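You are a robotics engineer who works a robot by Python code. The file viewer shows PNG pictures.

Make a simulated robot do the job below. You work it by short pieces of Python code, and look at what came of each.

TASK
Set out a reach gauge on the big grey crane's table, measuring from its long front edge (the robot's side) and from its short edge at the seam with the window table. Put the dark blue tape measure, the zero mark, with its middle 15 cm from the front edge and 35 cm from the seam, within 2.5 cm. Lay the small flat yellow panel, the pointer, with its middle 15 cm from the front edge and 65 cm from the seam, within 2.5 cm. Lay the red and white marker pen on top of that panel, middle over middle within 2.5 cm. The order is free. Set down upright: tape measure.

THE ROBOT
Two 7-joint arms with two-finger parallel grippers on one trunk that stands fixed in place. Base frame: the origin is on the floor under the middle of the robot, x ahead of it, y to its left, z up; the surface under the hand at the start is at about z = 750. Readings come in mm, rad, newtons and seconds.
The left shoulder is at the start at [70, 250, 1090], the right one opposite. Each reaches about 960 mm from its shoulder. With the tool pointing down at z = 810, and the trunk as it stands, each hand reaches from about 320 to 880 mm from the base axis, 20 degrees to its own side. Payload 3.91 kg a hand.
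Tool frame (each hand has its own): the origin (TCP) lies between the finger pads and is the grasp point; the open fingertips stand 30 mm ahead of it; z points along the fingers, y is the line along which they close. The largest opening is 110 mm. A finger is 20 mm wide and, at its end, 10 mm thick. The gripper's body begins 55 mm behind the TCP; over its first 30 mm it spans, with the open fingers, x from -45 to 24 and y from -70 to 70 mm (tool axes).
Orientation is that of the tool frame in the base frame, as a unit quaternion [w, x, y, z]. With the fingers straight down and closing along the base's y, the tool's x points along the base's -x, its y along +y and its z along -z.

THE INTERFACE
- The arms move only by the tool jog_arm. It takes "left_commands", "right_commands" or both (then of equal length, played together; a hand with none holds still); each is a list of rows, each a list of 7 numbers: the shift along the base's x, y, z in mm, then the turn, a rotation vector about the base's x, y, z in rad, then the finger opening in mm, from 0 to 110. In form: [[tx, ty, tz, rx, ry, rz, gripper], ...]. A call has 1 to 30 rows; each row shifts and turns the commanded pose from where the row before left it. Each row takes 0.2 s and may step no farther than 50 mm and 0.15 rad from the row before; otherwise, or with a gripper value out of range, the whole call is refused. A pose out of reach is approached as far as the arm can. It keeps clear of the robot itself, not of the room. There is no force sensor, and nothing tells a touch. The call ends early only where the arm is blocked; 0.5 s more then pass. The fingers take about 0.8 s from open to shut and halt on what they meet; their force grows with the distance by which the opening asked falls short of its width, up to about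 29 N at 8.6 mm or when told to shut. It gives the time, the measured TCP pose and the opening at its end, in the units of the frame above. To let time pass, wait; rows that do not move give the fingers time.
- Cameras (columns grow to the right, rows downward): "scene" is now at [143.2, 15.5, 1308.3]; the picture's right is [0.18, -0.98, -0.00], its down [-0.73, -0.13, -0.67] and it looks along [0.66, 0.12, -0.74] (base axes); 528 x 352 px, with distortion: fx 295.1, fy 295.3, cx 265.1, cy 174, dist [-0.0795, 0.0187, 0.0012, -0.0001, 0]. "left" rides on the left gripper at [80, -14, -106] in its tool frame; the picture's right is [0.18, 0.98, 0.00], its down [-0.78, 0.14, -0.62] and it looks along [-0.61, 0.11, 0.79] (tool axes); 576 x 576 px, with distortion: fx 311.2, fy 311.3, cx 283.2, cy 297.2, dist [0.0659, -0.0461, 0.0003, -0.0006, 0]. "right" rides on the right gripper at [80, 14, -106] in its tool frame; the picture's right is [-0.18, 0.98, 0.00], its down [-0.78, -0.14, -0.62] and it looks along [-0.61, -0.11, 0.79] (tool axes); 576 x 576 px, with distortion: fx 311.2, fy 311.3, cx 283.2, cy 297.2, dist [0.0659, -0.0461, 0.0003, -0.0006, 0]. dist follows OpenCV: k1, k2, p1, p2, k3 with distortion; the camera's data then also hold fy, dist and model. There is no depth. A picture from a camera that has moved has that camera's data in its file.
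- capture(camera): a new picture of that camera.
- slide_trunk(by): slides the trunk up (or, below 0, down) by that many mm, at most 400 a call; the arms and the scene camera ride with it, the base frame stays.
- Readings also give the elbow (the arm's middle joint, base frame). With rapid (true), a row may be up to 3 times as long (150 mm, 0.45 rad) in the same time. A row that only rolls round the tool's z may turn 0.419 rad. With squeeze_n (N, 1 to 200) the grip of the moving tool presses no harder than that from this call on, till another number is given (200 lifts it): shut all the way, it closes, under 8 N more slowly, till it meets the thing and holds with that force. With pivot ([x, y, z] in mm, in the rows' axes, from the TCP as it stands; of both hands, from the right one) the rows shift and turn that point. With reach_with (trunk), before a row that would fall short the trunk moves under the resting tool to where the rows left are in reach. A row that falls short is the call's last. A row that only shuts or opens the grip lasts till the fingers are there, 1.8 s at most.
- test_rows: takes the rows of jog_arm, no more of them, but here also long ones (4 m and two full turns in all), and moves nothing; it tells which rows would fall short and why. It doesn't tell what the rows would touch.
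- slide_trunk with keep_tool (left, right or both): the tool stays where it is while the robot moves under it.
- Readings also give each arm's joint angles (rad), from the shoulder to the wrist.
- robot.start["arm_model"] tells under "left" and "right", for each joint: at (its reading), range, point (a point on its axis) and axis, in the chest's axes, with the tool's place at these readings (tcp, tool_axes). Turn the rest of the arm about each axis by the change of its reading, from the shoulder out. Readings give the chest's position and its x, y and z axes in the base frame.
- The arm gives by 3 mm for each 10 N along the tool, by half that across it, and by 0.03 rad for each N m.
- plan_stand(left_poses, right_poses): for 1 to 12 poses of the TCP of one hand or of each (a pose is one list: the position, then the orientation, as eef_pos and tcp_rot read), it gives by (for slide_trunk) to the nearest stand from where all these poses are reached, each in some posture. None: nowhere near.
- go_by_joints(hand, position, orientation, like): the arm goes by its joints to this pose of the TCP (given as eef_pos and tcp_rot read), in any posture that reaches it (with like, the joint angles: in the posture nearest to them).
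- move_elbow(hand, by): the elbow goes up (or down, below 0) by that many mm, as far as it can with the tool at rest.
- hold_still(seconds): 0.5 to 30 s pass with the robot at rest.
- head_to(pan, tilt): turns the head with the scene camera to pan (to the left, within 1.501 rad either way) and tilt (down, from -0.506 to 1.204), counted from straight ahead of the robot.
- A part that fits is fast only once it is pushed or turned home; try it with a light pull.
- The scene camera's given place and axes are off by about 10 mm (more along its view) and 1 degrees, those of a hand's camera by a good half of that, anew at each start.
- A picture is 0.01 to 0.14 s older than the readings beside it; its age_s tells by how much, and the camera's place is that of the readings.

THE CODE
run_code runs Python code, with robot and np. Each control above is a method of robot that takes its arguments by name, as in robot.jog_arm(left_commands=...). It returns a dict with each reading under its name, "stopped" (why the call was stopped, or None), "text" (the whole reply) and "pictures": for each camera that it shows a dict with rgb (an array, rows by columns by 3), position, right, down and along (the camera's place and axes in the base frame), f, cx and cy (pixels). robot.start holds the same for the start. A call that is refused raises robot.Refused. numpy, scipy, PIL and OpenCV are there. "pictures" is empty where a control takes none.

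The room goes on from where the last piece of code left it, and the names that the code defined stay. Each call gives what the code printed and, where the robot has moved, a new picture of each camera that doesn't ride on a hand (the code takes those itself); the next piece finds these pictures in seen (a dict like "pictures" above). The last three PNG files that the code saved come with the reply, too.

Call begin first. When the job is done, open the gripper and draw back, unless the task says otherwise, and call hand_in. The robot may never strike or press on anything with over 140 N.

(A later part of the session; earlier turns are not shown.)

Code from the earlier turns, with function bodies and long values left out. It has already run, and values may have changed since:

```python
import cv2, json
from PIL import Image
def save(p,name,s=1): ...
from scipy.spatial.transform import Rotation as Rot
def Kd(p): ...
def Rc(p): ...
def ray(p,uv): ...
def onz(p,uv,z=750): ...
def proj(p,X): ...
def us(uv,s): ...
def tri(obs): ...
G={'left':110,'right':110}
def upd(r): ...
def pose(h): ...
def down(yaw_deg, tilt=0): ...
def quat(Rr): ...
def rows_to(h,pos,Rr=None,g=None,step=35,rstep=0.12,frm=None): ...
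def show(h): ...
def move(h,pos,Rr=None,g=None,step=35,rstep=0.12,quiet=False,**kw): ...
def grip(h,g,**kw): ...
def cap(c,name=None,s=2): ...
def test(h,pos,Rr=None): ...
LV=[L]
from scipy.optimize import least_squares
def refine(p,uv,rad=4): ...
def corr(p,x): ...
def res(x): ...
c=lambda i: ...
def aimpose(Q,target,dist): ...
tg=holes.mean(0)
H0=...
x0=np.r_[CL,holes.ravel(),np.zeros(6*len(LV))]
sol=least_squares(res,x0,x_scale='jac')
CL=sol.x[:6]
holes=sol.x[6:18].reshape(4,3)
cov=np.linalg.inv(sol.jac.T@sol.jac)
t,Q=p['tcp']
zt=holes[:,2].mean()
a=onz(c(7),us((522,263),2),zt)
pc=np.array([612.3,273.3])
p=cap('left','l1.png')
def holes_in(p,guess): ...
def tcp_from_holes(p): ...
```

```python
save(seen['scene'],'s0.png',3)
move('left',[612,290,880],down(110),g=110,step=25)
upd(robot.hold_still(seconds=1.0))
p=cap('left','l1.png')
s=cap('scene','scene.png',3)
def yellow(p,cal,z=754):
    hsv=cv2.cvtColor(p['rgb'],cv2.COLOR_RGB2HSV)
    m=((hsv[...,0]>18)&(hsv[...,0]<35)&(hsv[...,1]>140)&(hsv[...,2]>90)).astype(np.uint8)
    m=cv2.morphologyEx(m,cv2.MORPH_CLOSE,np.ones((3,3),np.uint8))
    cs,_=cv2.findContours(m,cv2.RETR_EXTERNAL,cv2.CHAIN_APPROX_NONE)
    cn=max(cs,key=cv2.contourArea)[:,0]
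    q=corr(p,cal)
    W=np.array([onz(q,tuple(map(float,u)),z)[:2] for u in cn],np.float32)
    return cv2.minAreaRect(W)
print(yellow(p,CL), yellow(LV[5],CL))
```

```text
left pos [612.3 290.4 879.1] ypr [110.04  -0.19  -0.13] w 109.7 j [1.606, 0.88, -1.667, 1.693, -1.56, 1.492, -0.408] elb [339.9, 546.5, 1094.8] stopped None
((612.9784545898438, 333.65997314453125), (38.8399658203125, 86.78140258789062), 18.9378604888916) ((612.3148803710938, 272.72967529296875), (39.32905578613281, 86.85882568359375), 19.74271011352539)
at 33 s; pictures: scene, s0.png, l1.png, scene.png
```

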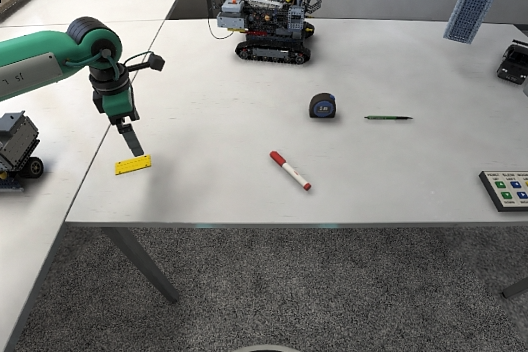

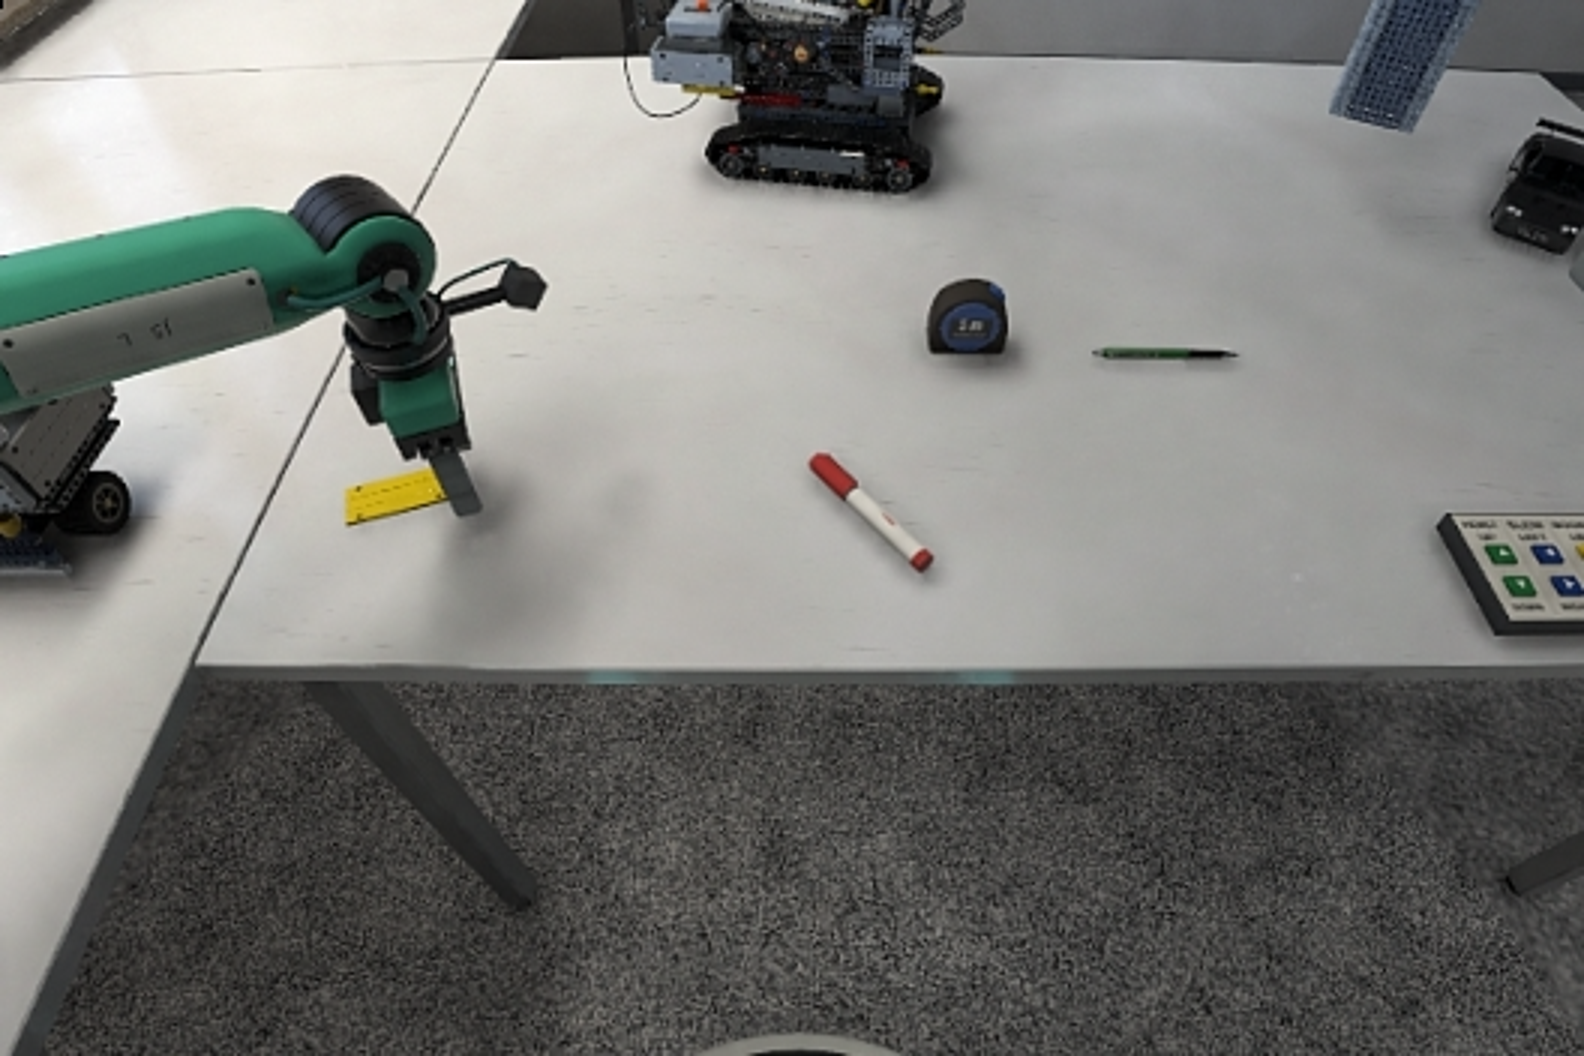

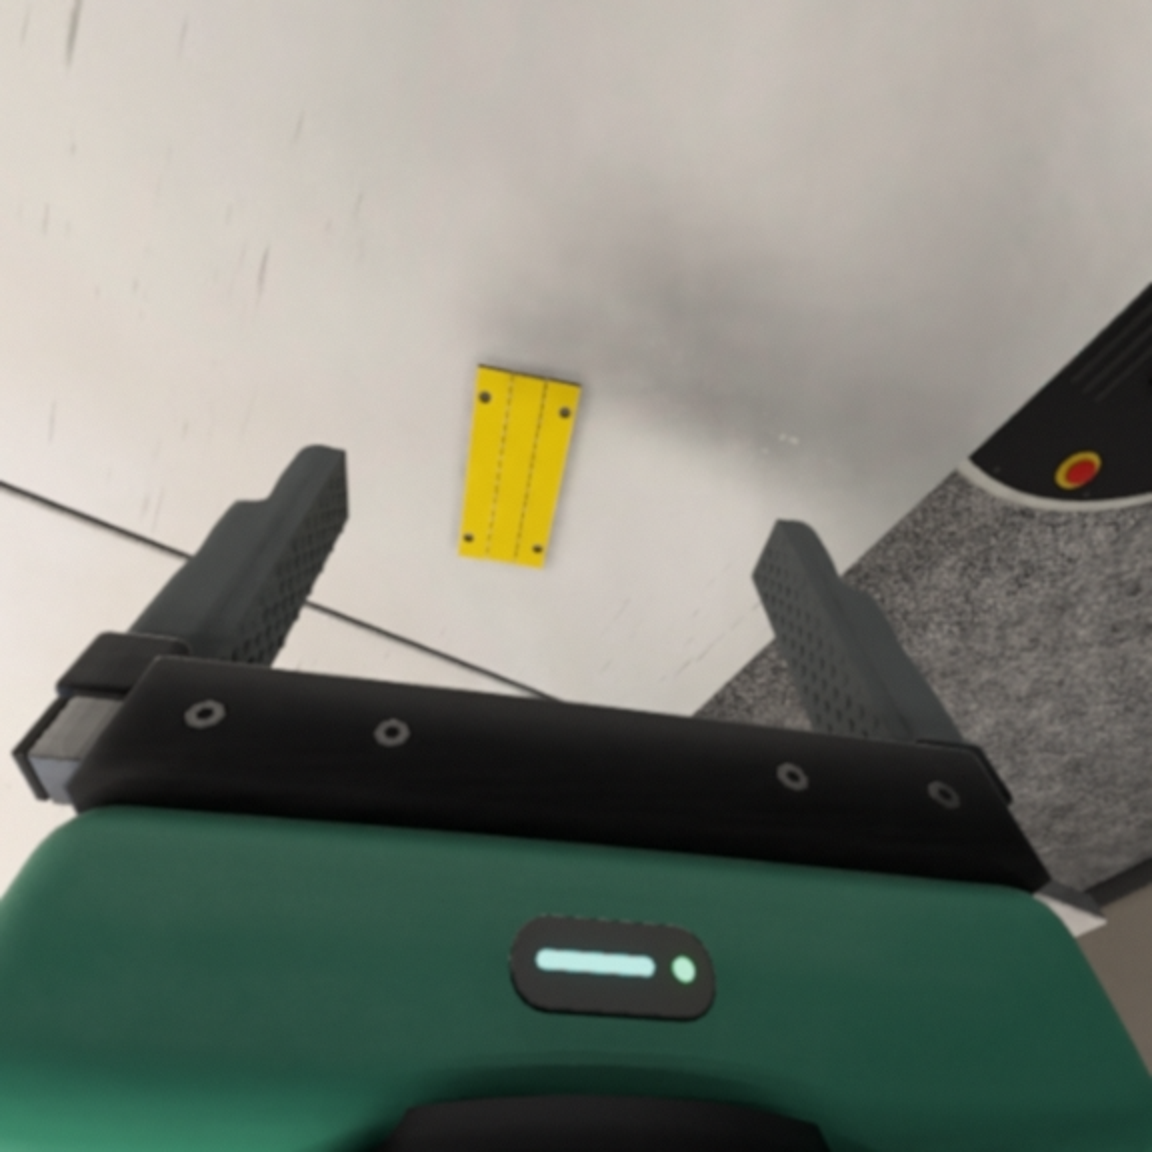

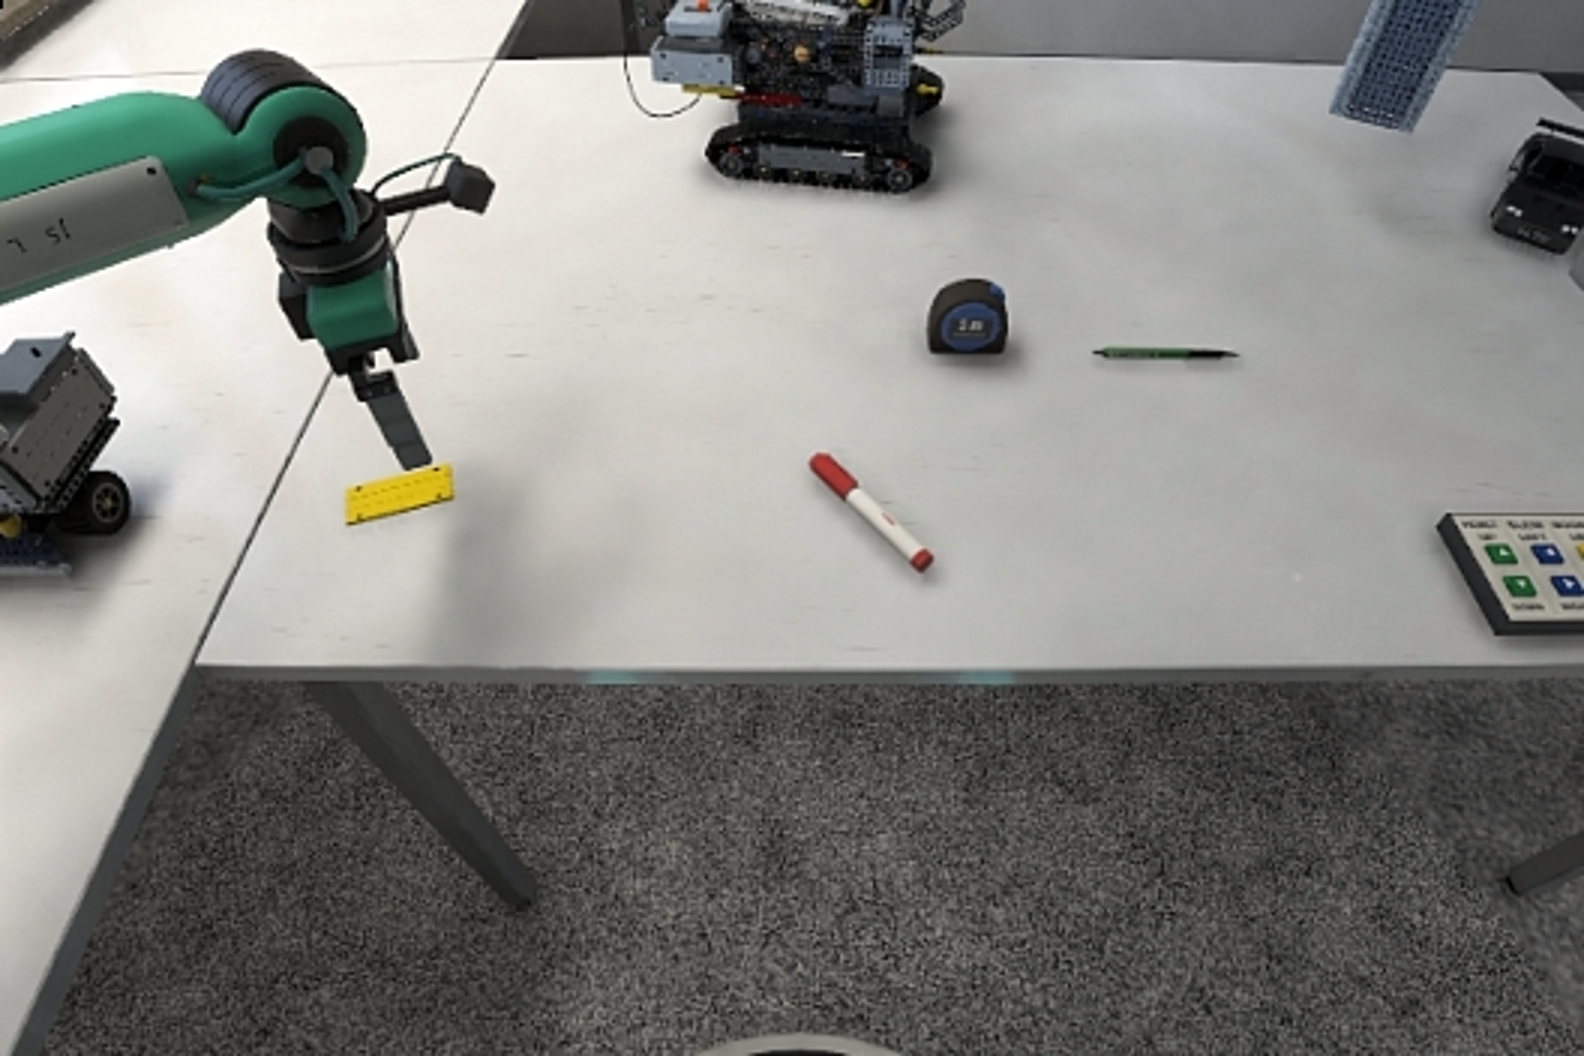

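```python
holes=np.array([onz(corr(p,CL),refine(p,us(uv,2)),754) for uv in [(565,412),(537,549),(468,538),(485,397)]])
print(holes,holes.mean(0))
d=holes[1]-holes[0]+holes[2]-holes[3]; print(np.degrees(np.arctan2(d[1],d[0])))
pc=np.array([613.0,334.0])
move('left',[pc[0],pc[1],800],down(109.3),g=62,step=20)
upd(robot.hold_still(seconds=0.5))
p=cap('left','l1.png')
print(yellow(p,CL))
try: print(tcp_from_holes(p))
except Exception as e: print(e)
```

```text
[[608.48 298.67 754.  ]
 [587.35 360.3  754.  ]
 [617.1  370.53 754.  ]
 [638.18 308.81 754.  ]] [612.78 334.58 754.  ]
108.89153435907255
left pos [613.5 333.8 799.9] ypr [109.22   0.16  -0.03] w 62.4 j [1.485, 0.93, -1.703, 1.641, -1.637, 1.372, -0.517] elb [326.4, 558.6, 1068.7] stopped None
((613.1863403320312, 334.21539306640625), (39.242801666259766, 86.16361999511719), 18.857084274291992)
(array([613.48, 332.62, 801.17]), np.float64(0.023759551260420664))
at 35 s; pictures: scene, l1.png
```

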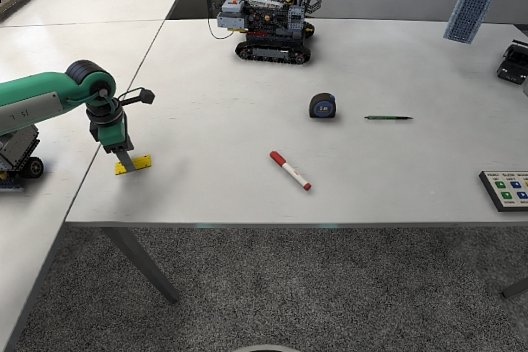

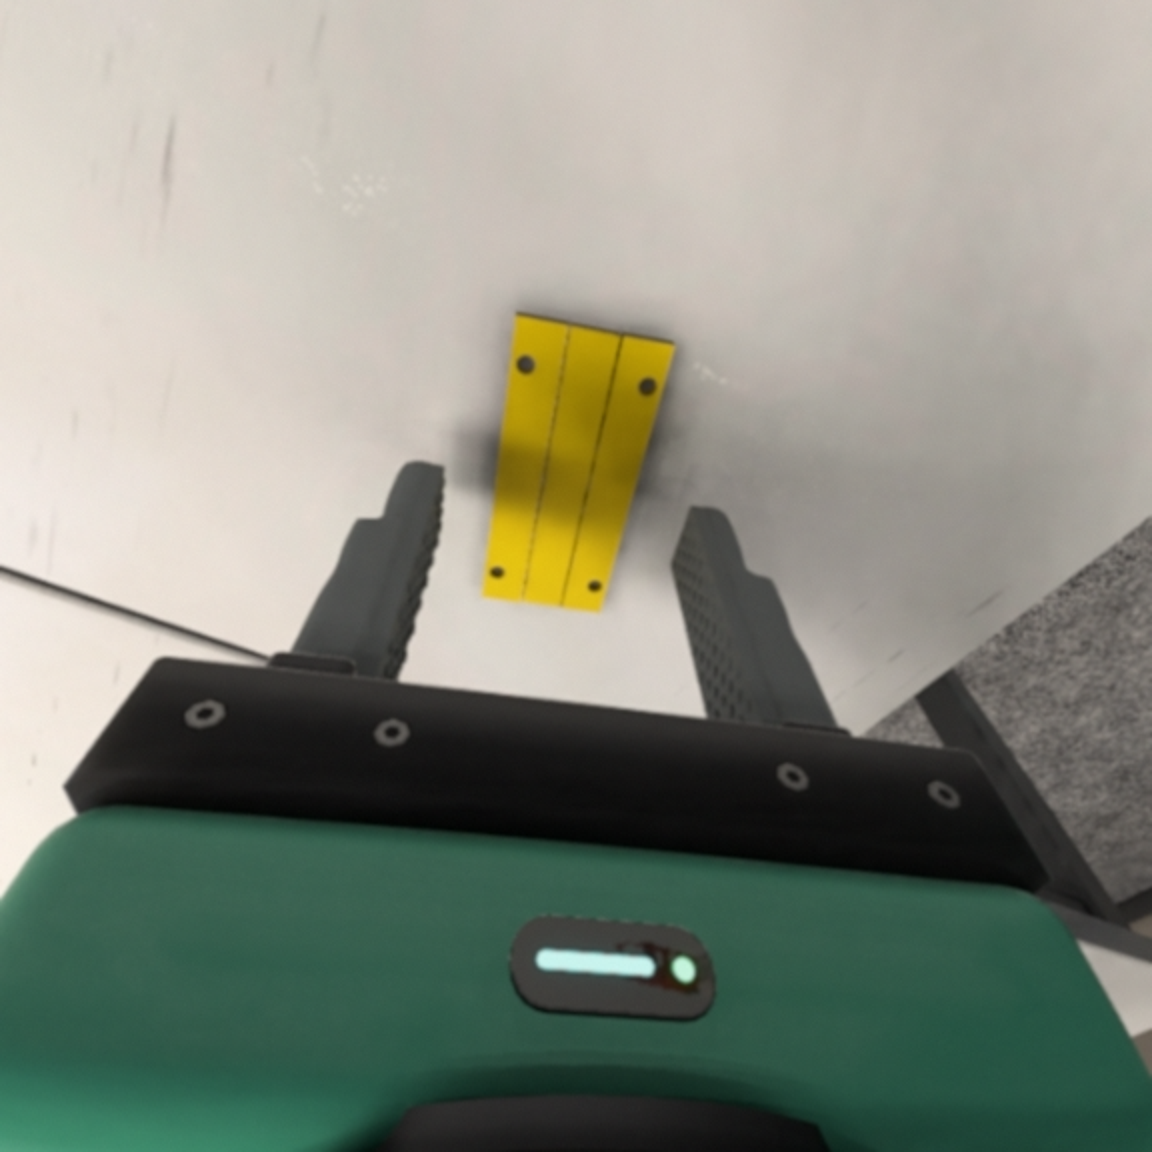

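```python
def jog(h,d,rv=(0,0,0),n=1,**kw):
    row=list(map(float,np.r_[np.array(d)/n,np.array(rv)/n,G[h]]))
    r=upd(robot.jog_arm(**{h+'_commands':[row]*n},**kw))
    if r['stopped']: print('STOPPED',r['stopped'])
    return r
cum=0; zs=[]
for dz in [-12,-3,-1.5,-1.5,-1,-1,-1,-1]:
    jog('left',[0,0,dz],n=2); cum+=dz
    upd(robot.hold_still(seconds=0.5))
    p=cap('left'); t,cst=tcp_from_holes(p); zs.append(t[2]-cum)
    print(cum,pose('left')[0],t,round(cst,2),round(zs[-1],2))
    if len(zs)>2 and zs[-1]-np.mean(zs[:2])>0.8: break
save(p,'l1.png',2)
```

```text
-12 [612.4 333.6 788.4] [612.81 332.36 789.56] 0.03 801.56
-15 [613.9 334.6 785.2] [614.58 334.36 786.54] 0.14 801.54
-16.5 [613.3 333.3 783.8] [614.31 333.81 785.76] 0.07 802.26
-18.0 [612.7 333.  781.8] [612.85 332.54 783.44] 0.09 801.44
-19.0 [614.5 333.7 780. ] [614.8  333.78 779.75] 0.11 798.75
-20.0 [613.1 334.2 781.1] [613.33 333.86 782.42] 0.04 802.42
at 42 s; pictures: scene, l1.png
```

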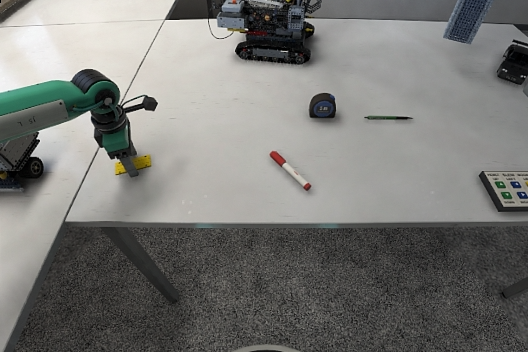

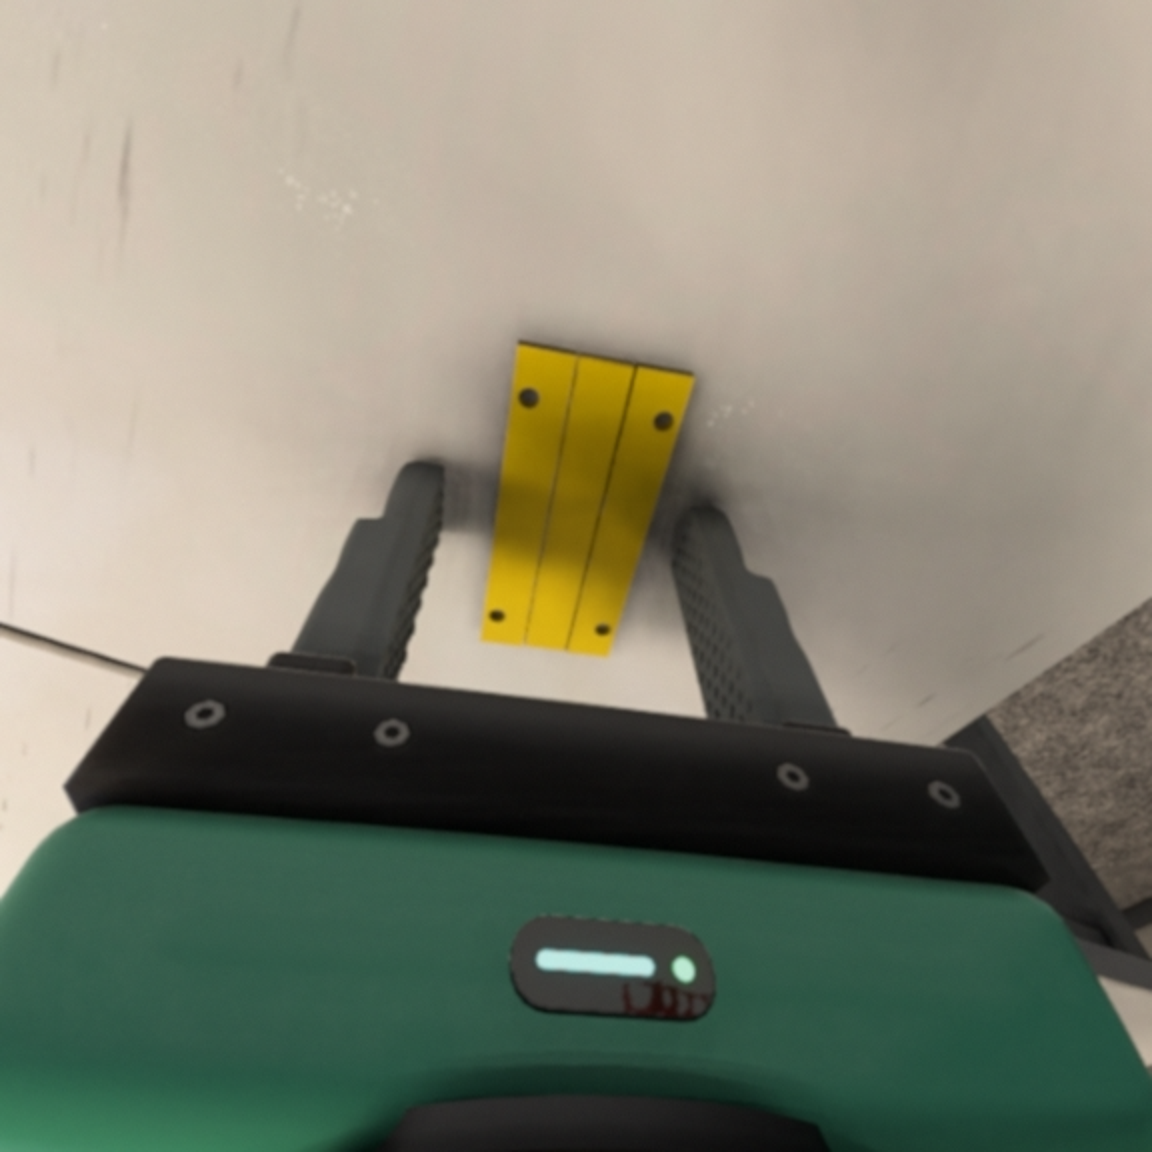

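```python
def hv(p):
    hs=np.array([refine(p,u,rad=7) for u in holes_in(p,holes)]); return hs.mean(0)
print(cum,hv(p),pose('left')[0])
for dz in [2,-1,-1,-1]:
    jog('left',[0,0,dz],n=2); cum+=dz
    upd(robot.hold_still(seconds=0.5))
    p=cap('left'); print(cum,hv(p),pose('left')[0])
```

```text
-20.0 [285.97 257.69] [613.1 334.2 781.1]
-18.0 [285.25 255.43] [614.6 333.9 783.1]
-19.0 [284.75 256.68] [614.5 333.6 782.3]
-20.0 [285.13 256.36] [614.  333.9 780.8]
-21.0 [285.4  257.59] [614.4 333.4 780.5]
at 46 s; pictures: scene
```

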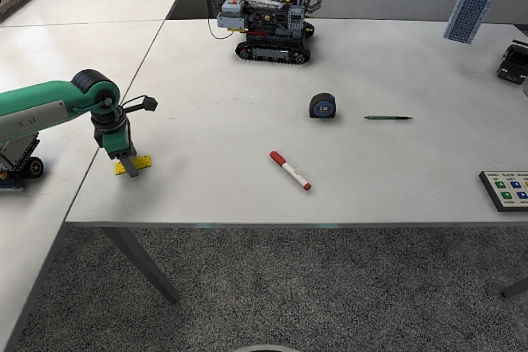

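```python
jog('left',[-0.5,0,0.8],n=1)
G['left']=46; jog('left',[0,0,0],n=2); show('left')
grip('left',0,squeeze_n=15)
upd(robot.hold_still(seconds=0.5)); show('left')
p0=cap('left','l1.png'); zgrasp=pose('left')[0][2]
jog('left',[0,0,25],n=4); show('left')
p=cap('left','l2.png')
```

```text
left pos [613.  333.  779.9] ypr [108.96   0.    -0.  ] w 46.1 j [1.452, 0.918, -1.709, 1.623, -1.658, 1.342, -0.518] elb [323.1, 556.0, 1057.7] stopped None
left pos [612.6 333.2 779.9] ypr [108.96   0.09   0.07] w 39.5 j [1.452, 0.92, -1.709, 1.623, -1.658, 1.342, -0.518] elb [323.1, 556.0, 1057.7] stopped None
left pos [612.7 333.3 779.8] ypr [108.96   0.09   0.07] w 39.2 j [1.452, 0.92, -1.709, 1.623, -1.658, 1.342, -0.52] elb [323.1, 556.0, 1057.7] stopped None
left pos [611.9 334.3 805.8] ypr [108.96   0.25   0.04] w 39.2 j [1.504, 0.929, -1.717, 1.642, -1.627, 1.375, -0.517] elb [326.9, 559.3, 1071.7] stopped None
at 50 s; pictures: scene, l1.png, l2.png
```

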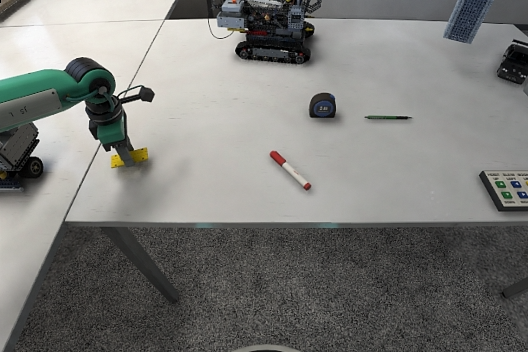

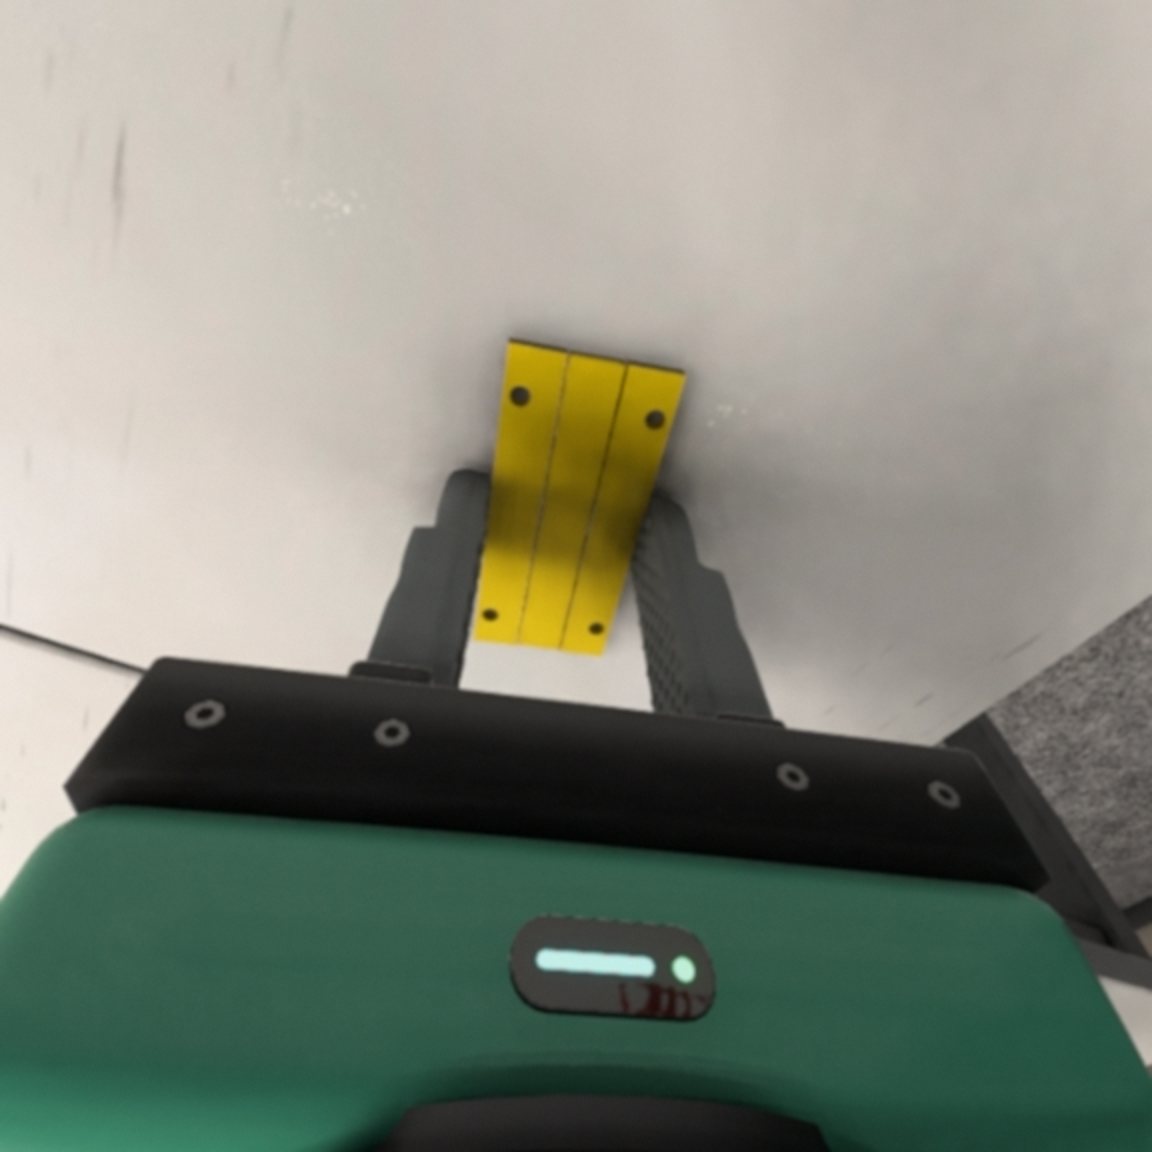

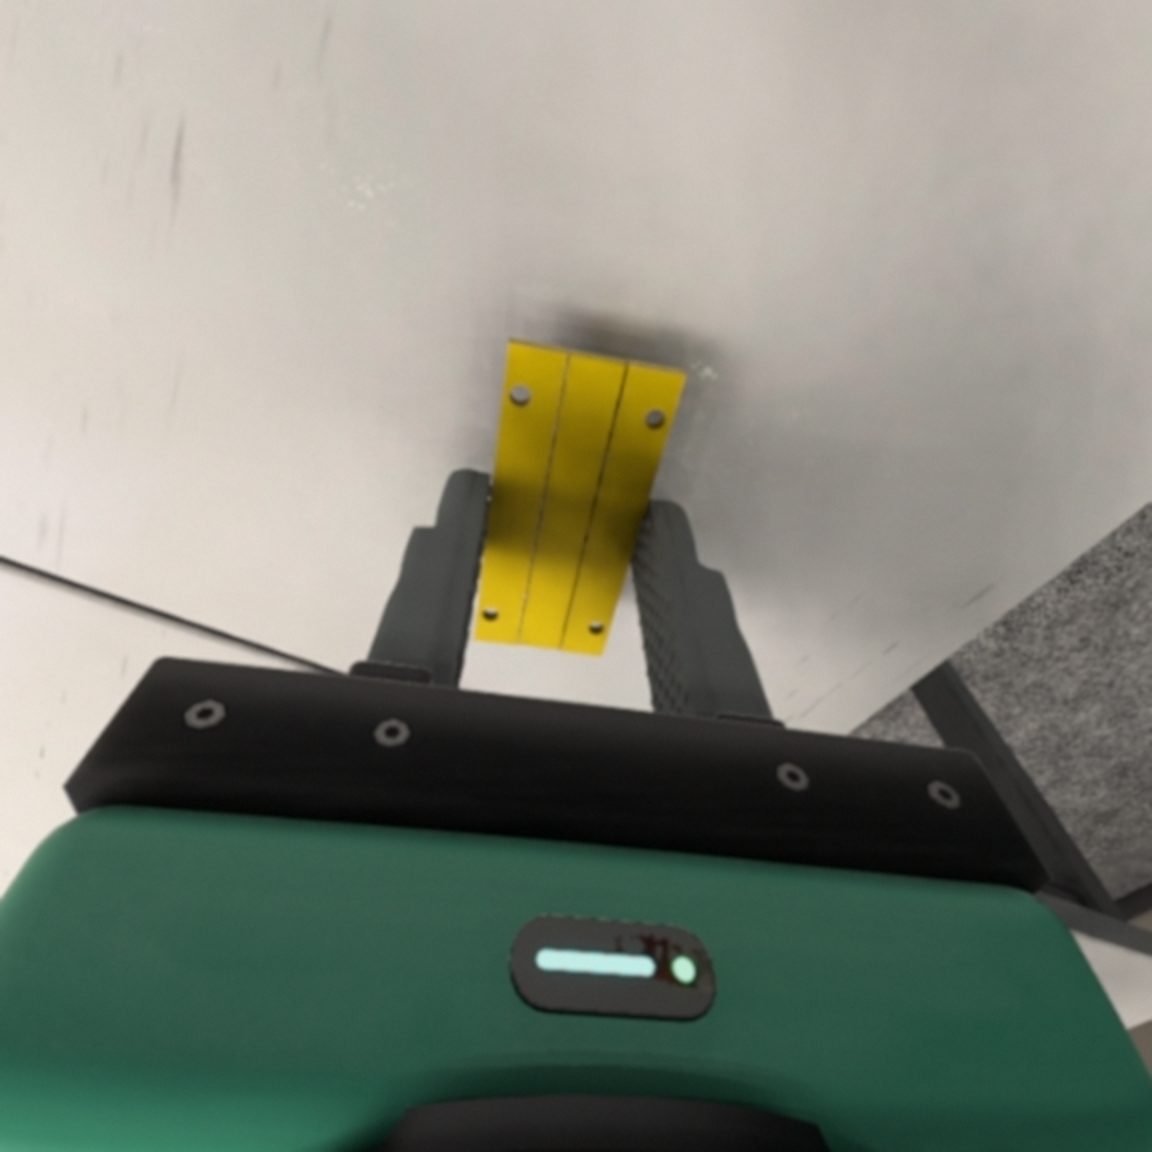

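```python
print(yellow(p0,CL))
move('left',[610,334,835],down(109),step=15)
rows=rows_to('left',[601,-205,835],down(90),step=25)
rows+=[[0,0,-27,0,0,0,0]]*2
t=robot.test_rows(left_commands=rows)['text']; print(t)
if 'every row is in reach' in t:
    move('left',[601,-205,835],down(90),step=25)
    upd(robot.hold_still(seconds=0.5))
    p=cap('left','l1.png')
```

```text
((614.0044555664062, 333.31170654296875), (39.35750961303711, 86.47978210449219), 18.438392639160156)
left pos [611.5 335.2 833.8] ypr [109.06  -0.23   0.12] w 39.2 j [1.541, 0.946, -1.695, 1.669, -1.609, 1.421, -0.51] elb [322.0, 566.1, 1079.3] stopped None
every row is in reach
left pos [ 601.7 -208.9  835.2] ypr [90.    0.    0.16] w 39.2 j [1.513, -0.248, -1.656, 0.97, -1.581, 1.478, -0.349] elb [451.4, 132.9, 1063.8] stopped None
at 57 s; pictures: scene, l1.png
```

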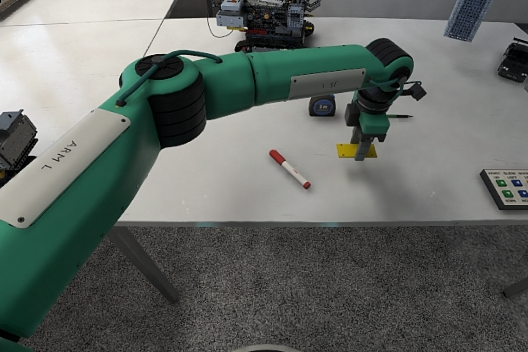

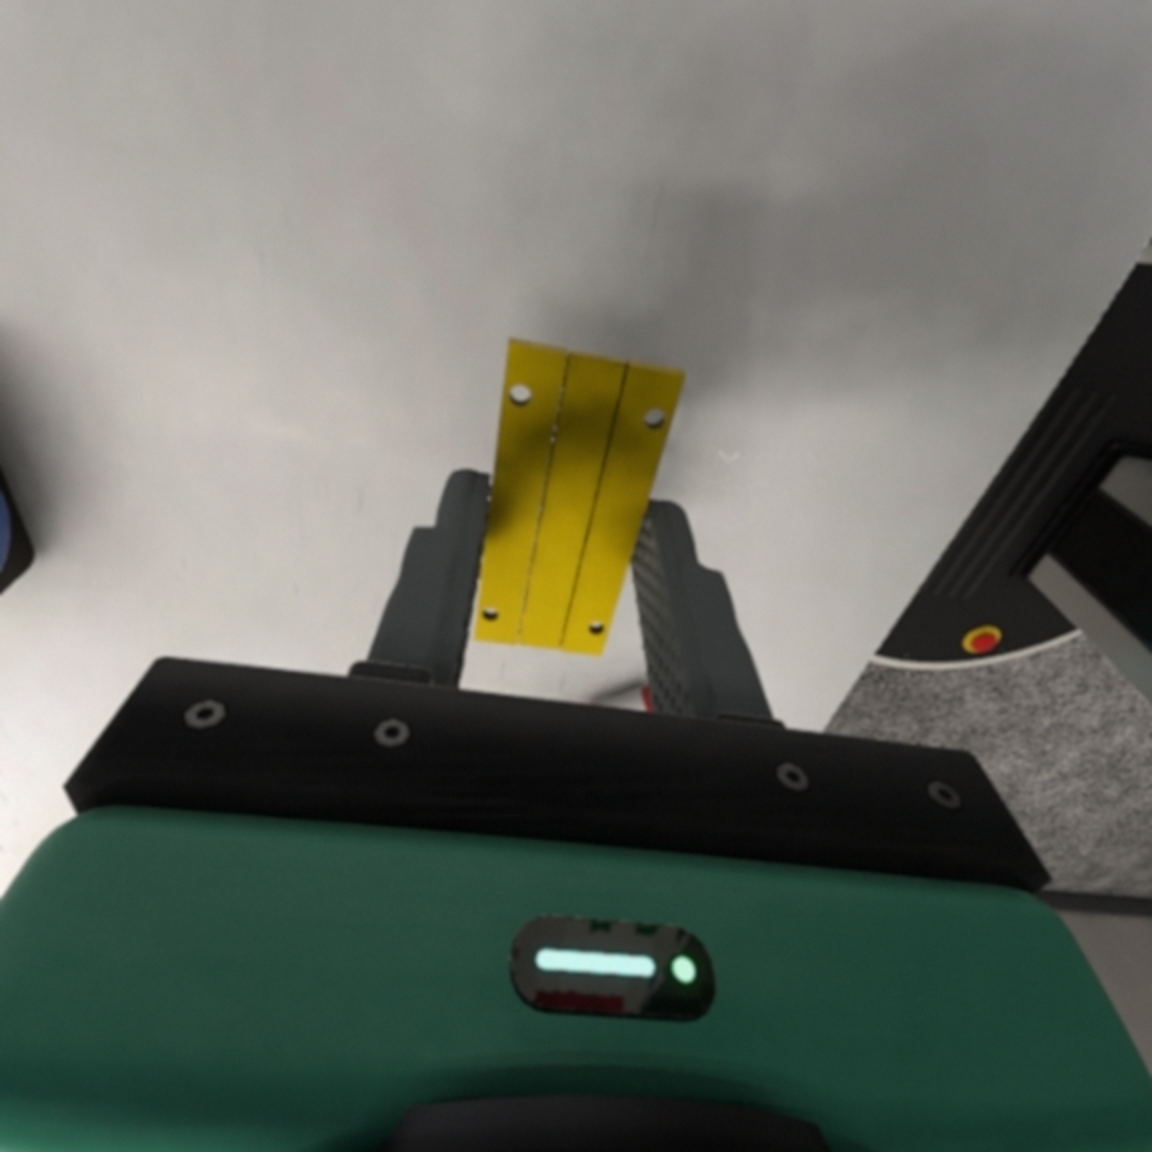

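```python
q=corr(p,CL)
print([onz(q,us(uv,2),750) for uv in [(828,730),(872,657),(1137,263)]])
move('left',[600.5,-204.5,790],down(90),step=12)
upd(robot.hold_still(seconds=0.5))
move('left',[600.5,-204.5,780.3],down(90),step=3)
upd(robot.hold_still(seconds=0.5)); show('left')
p=cap('left','l1.png')
```

```text
[array([448.89, -82.05, 750.  ]), array([ 451.1, -130.9,  750. ]), array([ 450.11, -286.62,  750.  ])]
left pos [ 600.5 -204.6  789.6] ypr [90.    0.16 -0.32] w 39.2 j [1.452, -0.241, -1.695, 0.967, -1.614, 1.419, -0.354] elb [451.5, 136.8, 1037.4] stopped None
left pos [ 599.9 -204.3  781.3] ypr [90.    0.    0.32] w 39.2 j [1.438, -0.246, -1.705, 0.953, -1.62, 1.415, -0.358] elb [447.7, 133.2, 1030.5] stopped None
left pos [ 599.9 -204.4  781.5] ypr [90.    0.    0.32] w 39.2 j [1.44, -0.248, -1.705, 0.953, -1.62, 1.415, -0.358] elb [447.7, 133.2, 1030.5] stopped None
at 60 s; pictures: scene, l1.png
```

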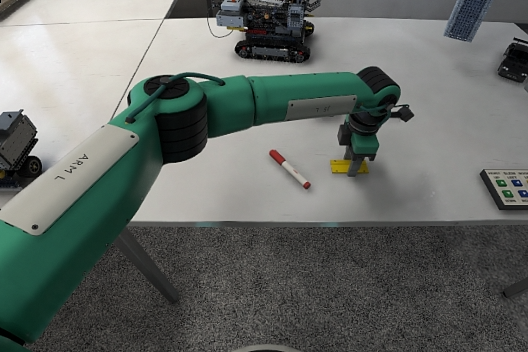

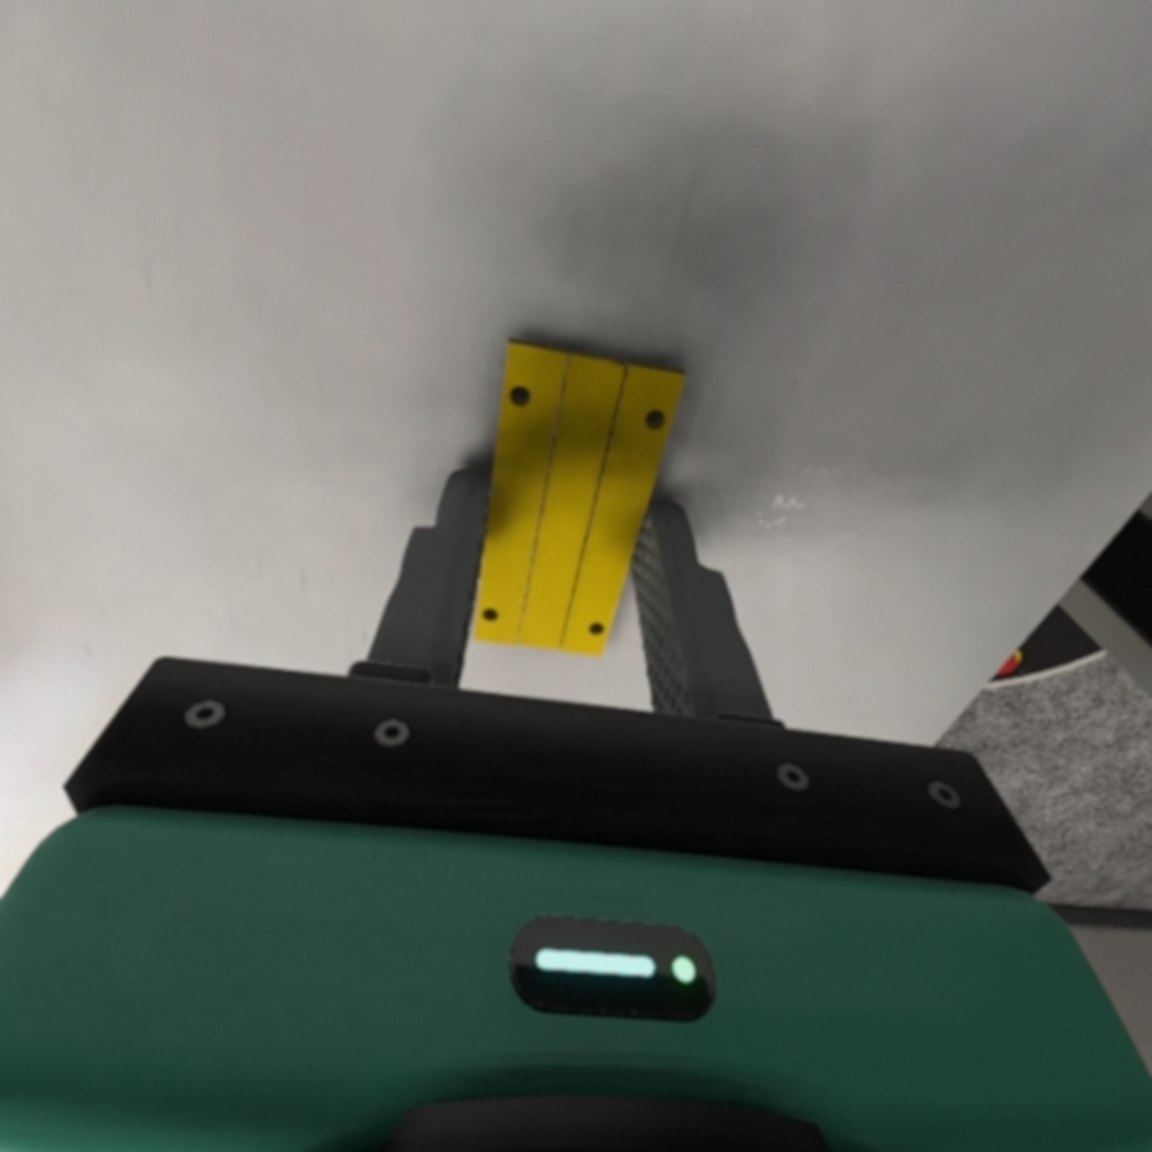

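```python
jog('left',[0,0,-0.7])
grip('left',46); grip('left',60)
move('left',[600,-204.5,860],down(90),step=15)
upd(robot.hold_still(seconds=0.5))
p=cap('left','l1.png'); print(yellow(p,CL))
move('left',[585,-60,880],down(90),g=110,step=30)
upd(robot.hold_still(seconds=0.5))
m1=cap('left','l2.png')
move('left',[590,-55,870],down(37),step=30)
upd(robot.hold_still(seconds=0.5))
m2=cap('left','l3.png')
```

```text
left pos [ 599.9 -204.4  781.3] ypr [90.16  0.32  0.49] w 46.0 j [1.438, -0.248, -1.705, 0.951, -1.618, 1.417, -0.36] elb [447.7, 133.2, 1030.5] stopped None
left pos [ 600.  -204.4  781.1] ypr [90.16  0.32  0.49] w 60.0 j [1.438, -0.25, -1.705, 0.949, -1.618, 1.419, -0.36] elb [449.6, 130.9, 1028.3] stopped None
left pos [ 600.2 -203.2  858.7] ypr [90.16 -0.16  0.  ] w 60.0 j [1.548, -0.222, -1.637, 1.016, -1.564, 1.501, -0.332] elb [458.5, 140.0, 1074.7] stopped None
((600.9356079101562, -203.6994171142578), (86.52969360351562, 38.843902587890625), 89.93852233886719)
left pos [582.4 -58.5 879. ] ypr [90.   -0.32 -0.16] w 110.1 j [1.587, 0.168, -1.627, 1.489, -1.557, 1.511, -0.251] elb [462.9, 296.2, 1089.5] stopped None
left pos [592.6 -54.9 871.8] ypr [36.62  0.51  0.07] w 110.1 j [1.571, 0.164, -1.625, 1.456, -1.56, 1.518, -1.211] elb [468.9, 293.5, 1080.9] stopped None
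at 69 s; pictures: scene, l1.png, l2.png, l3.png
```

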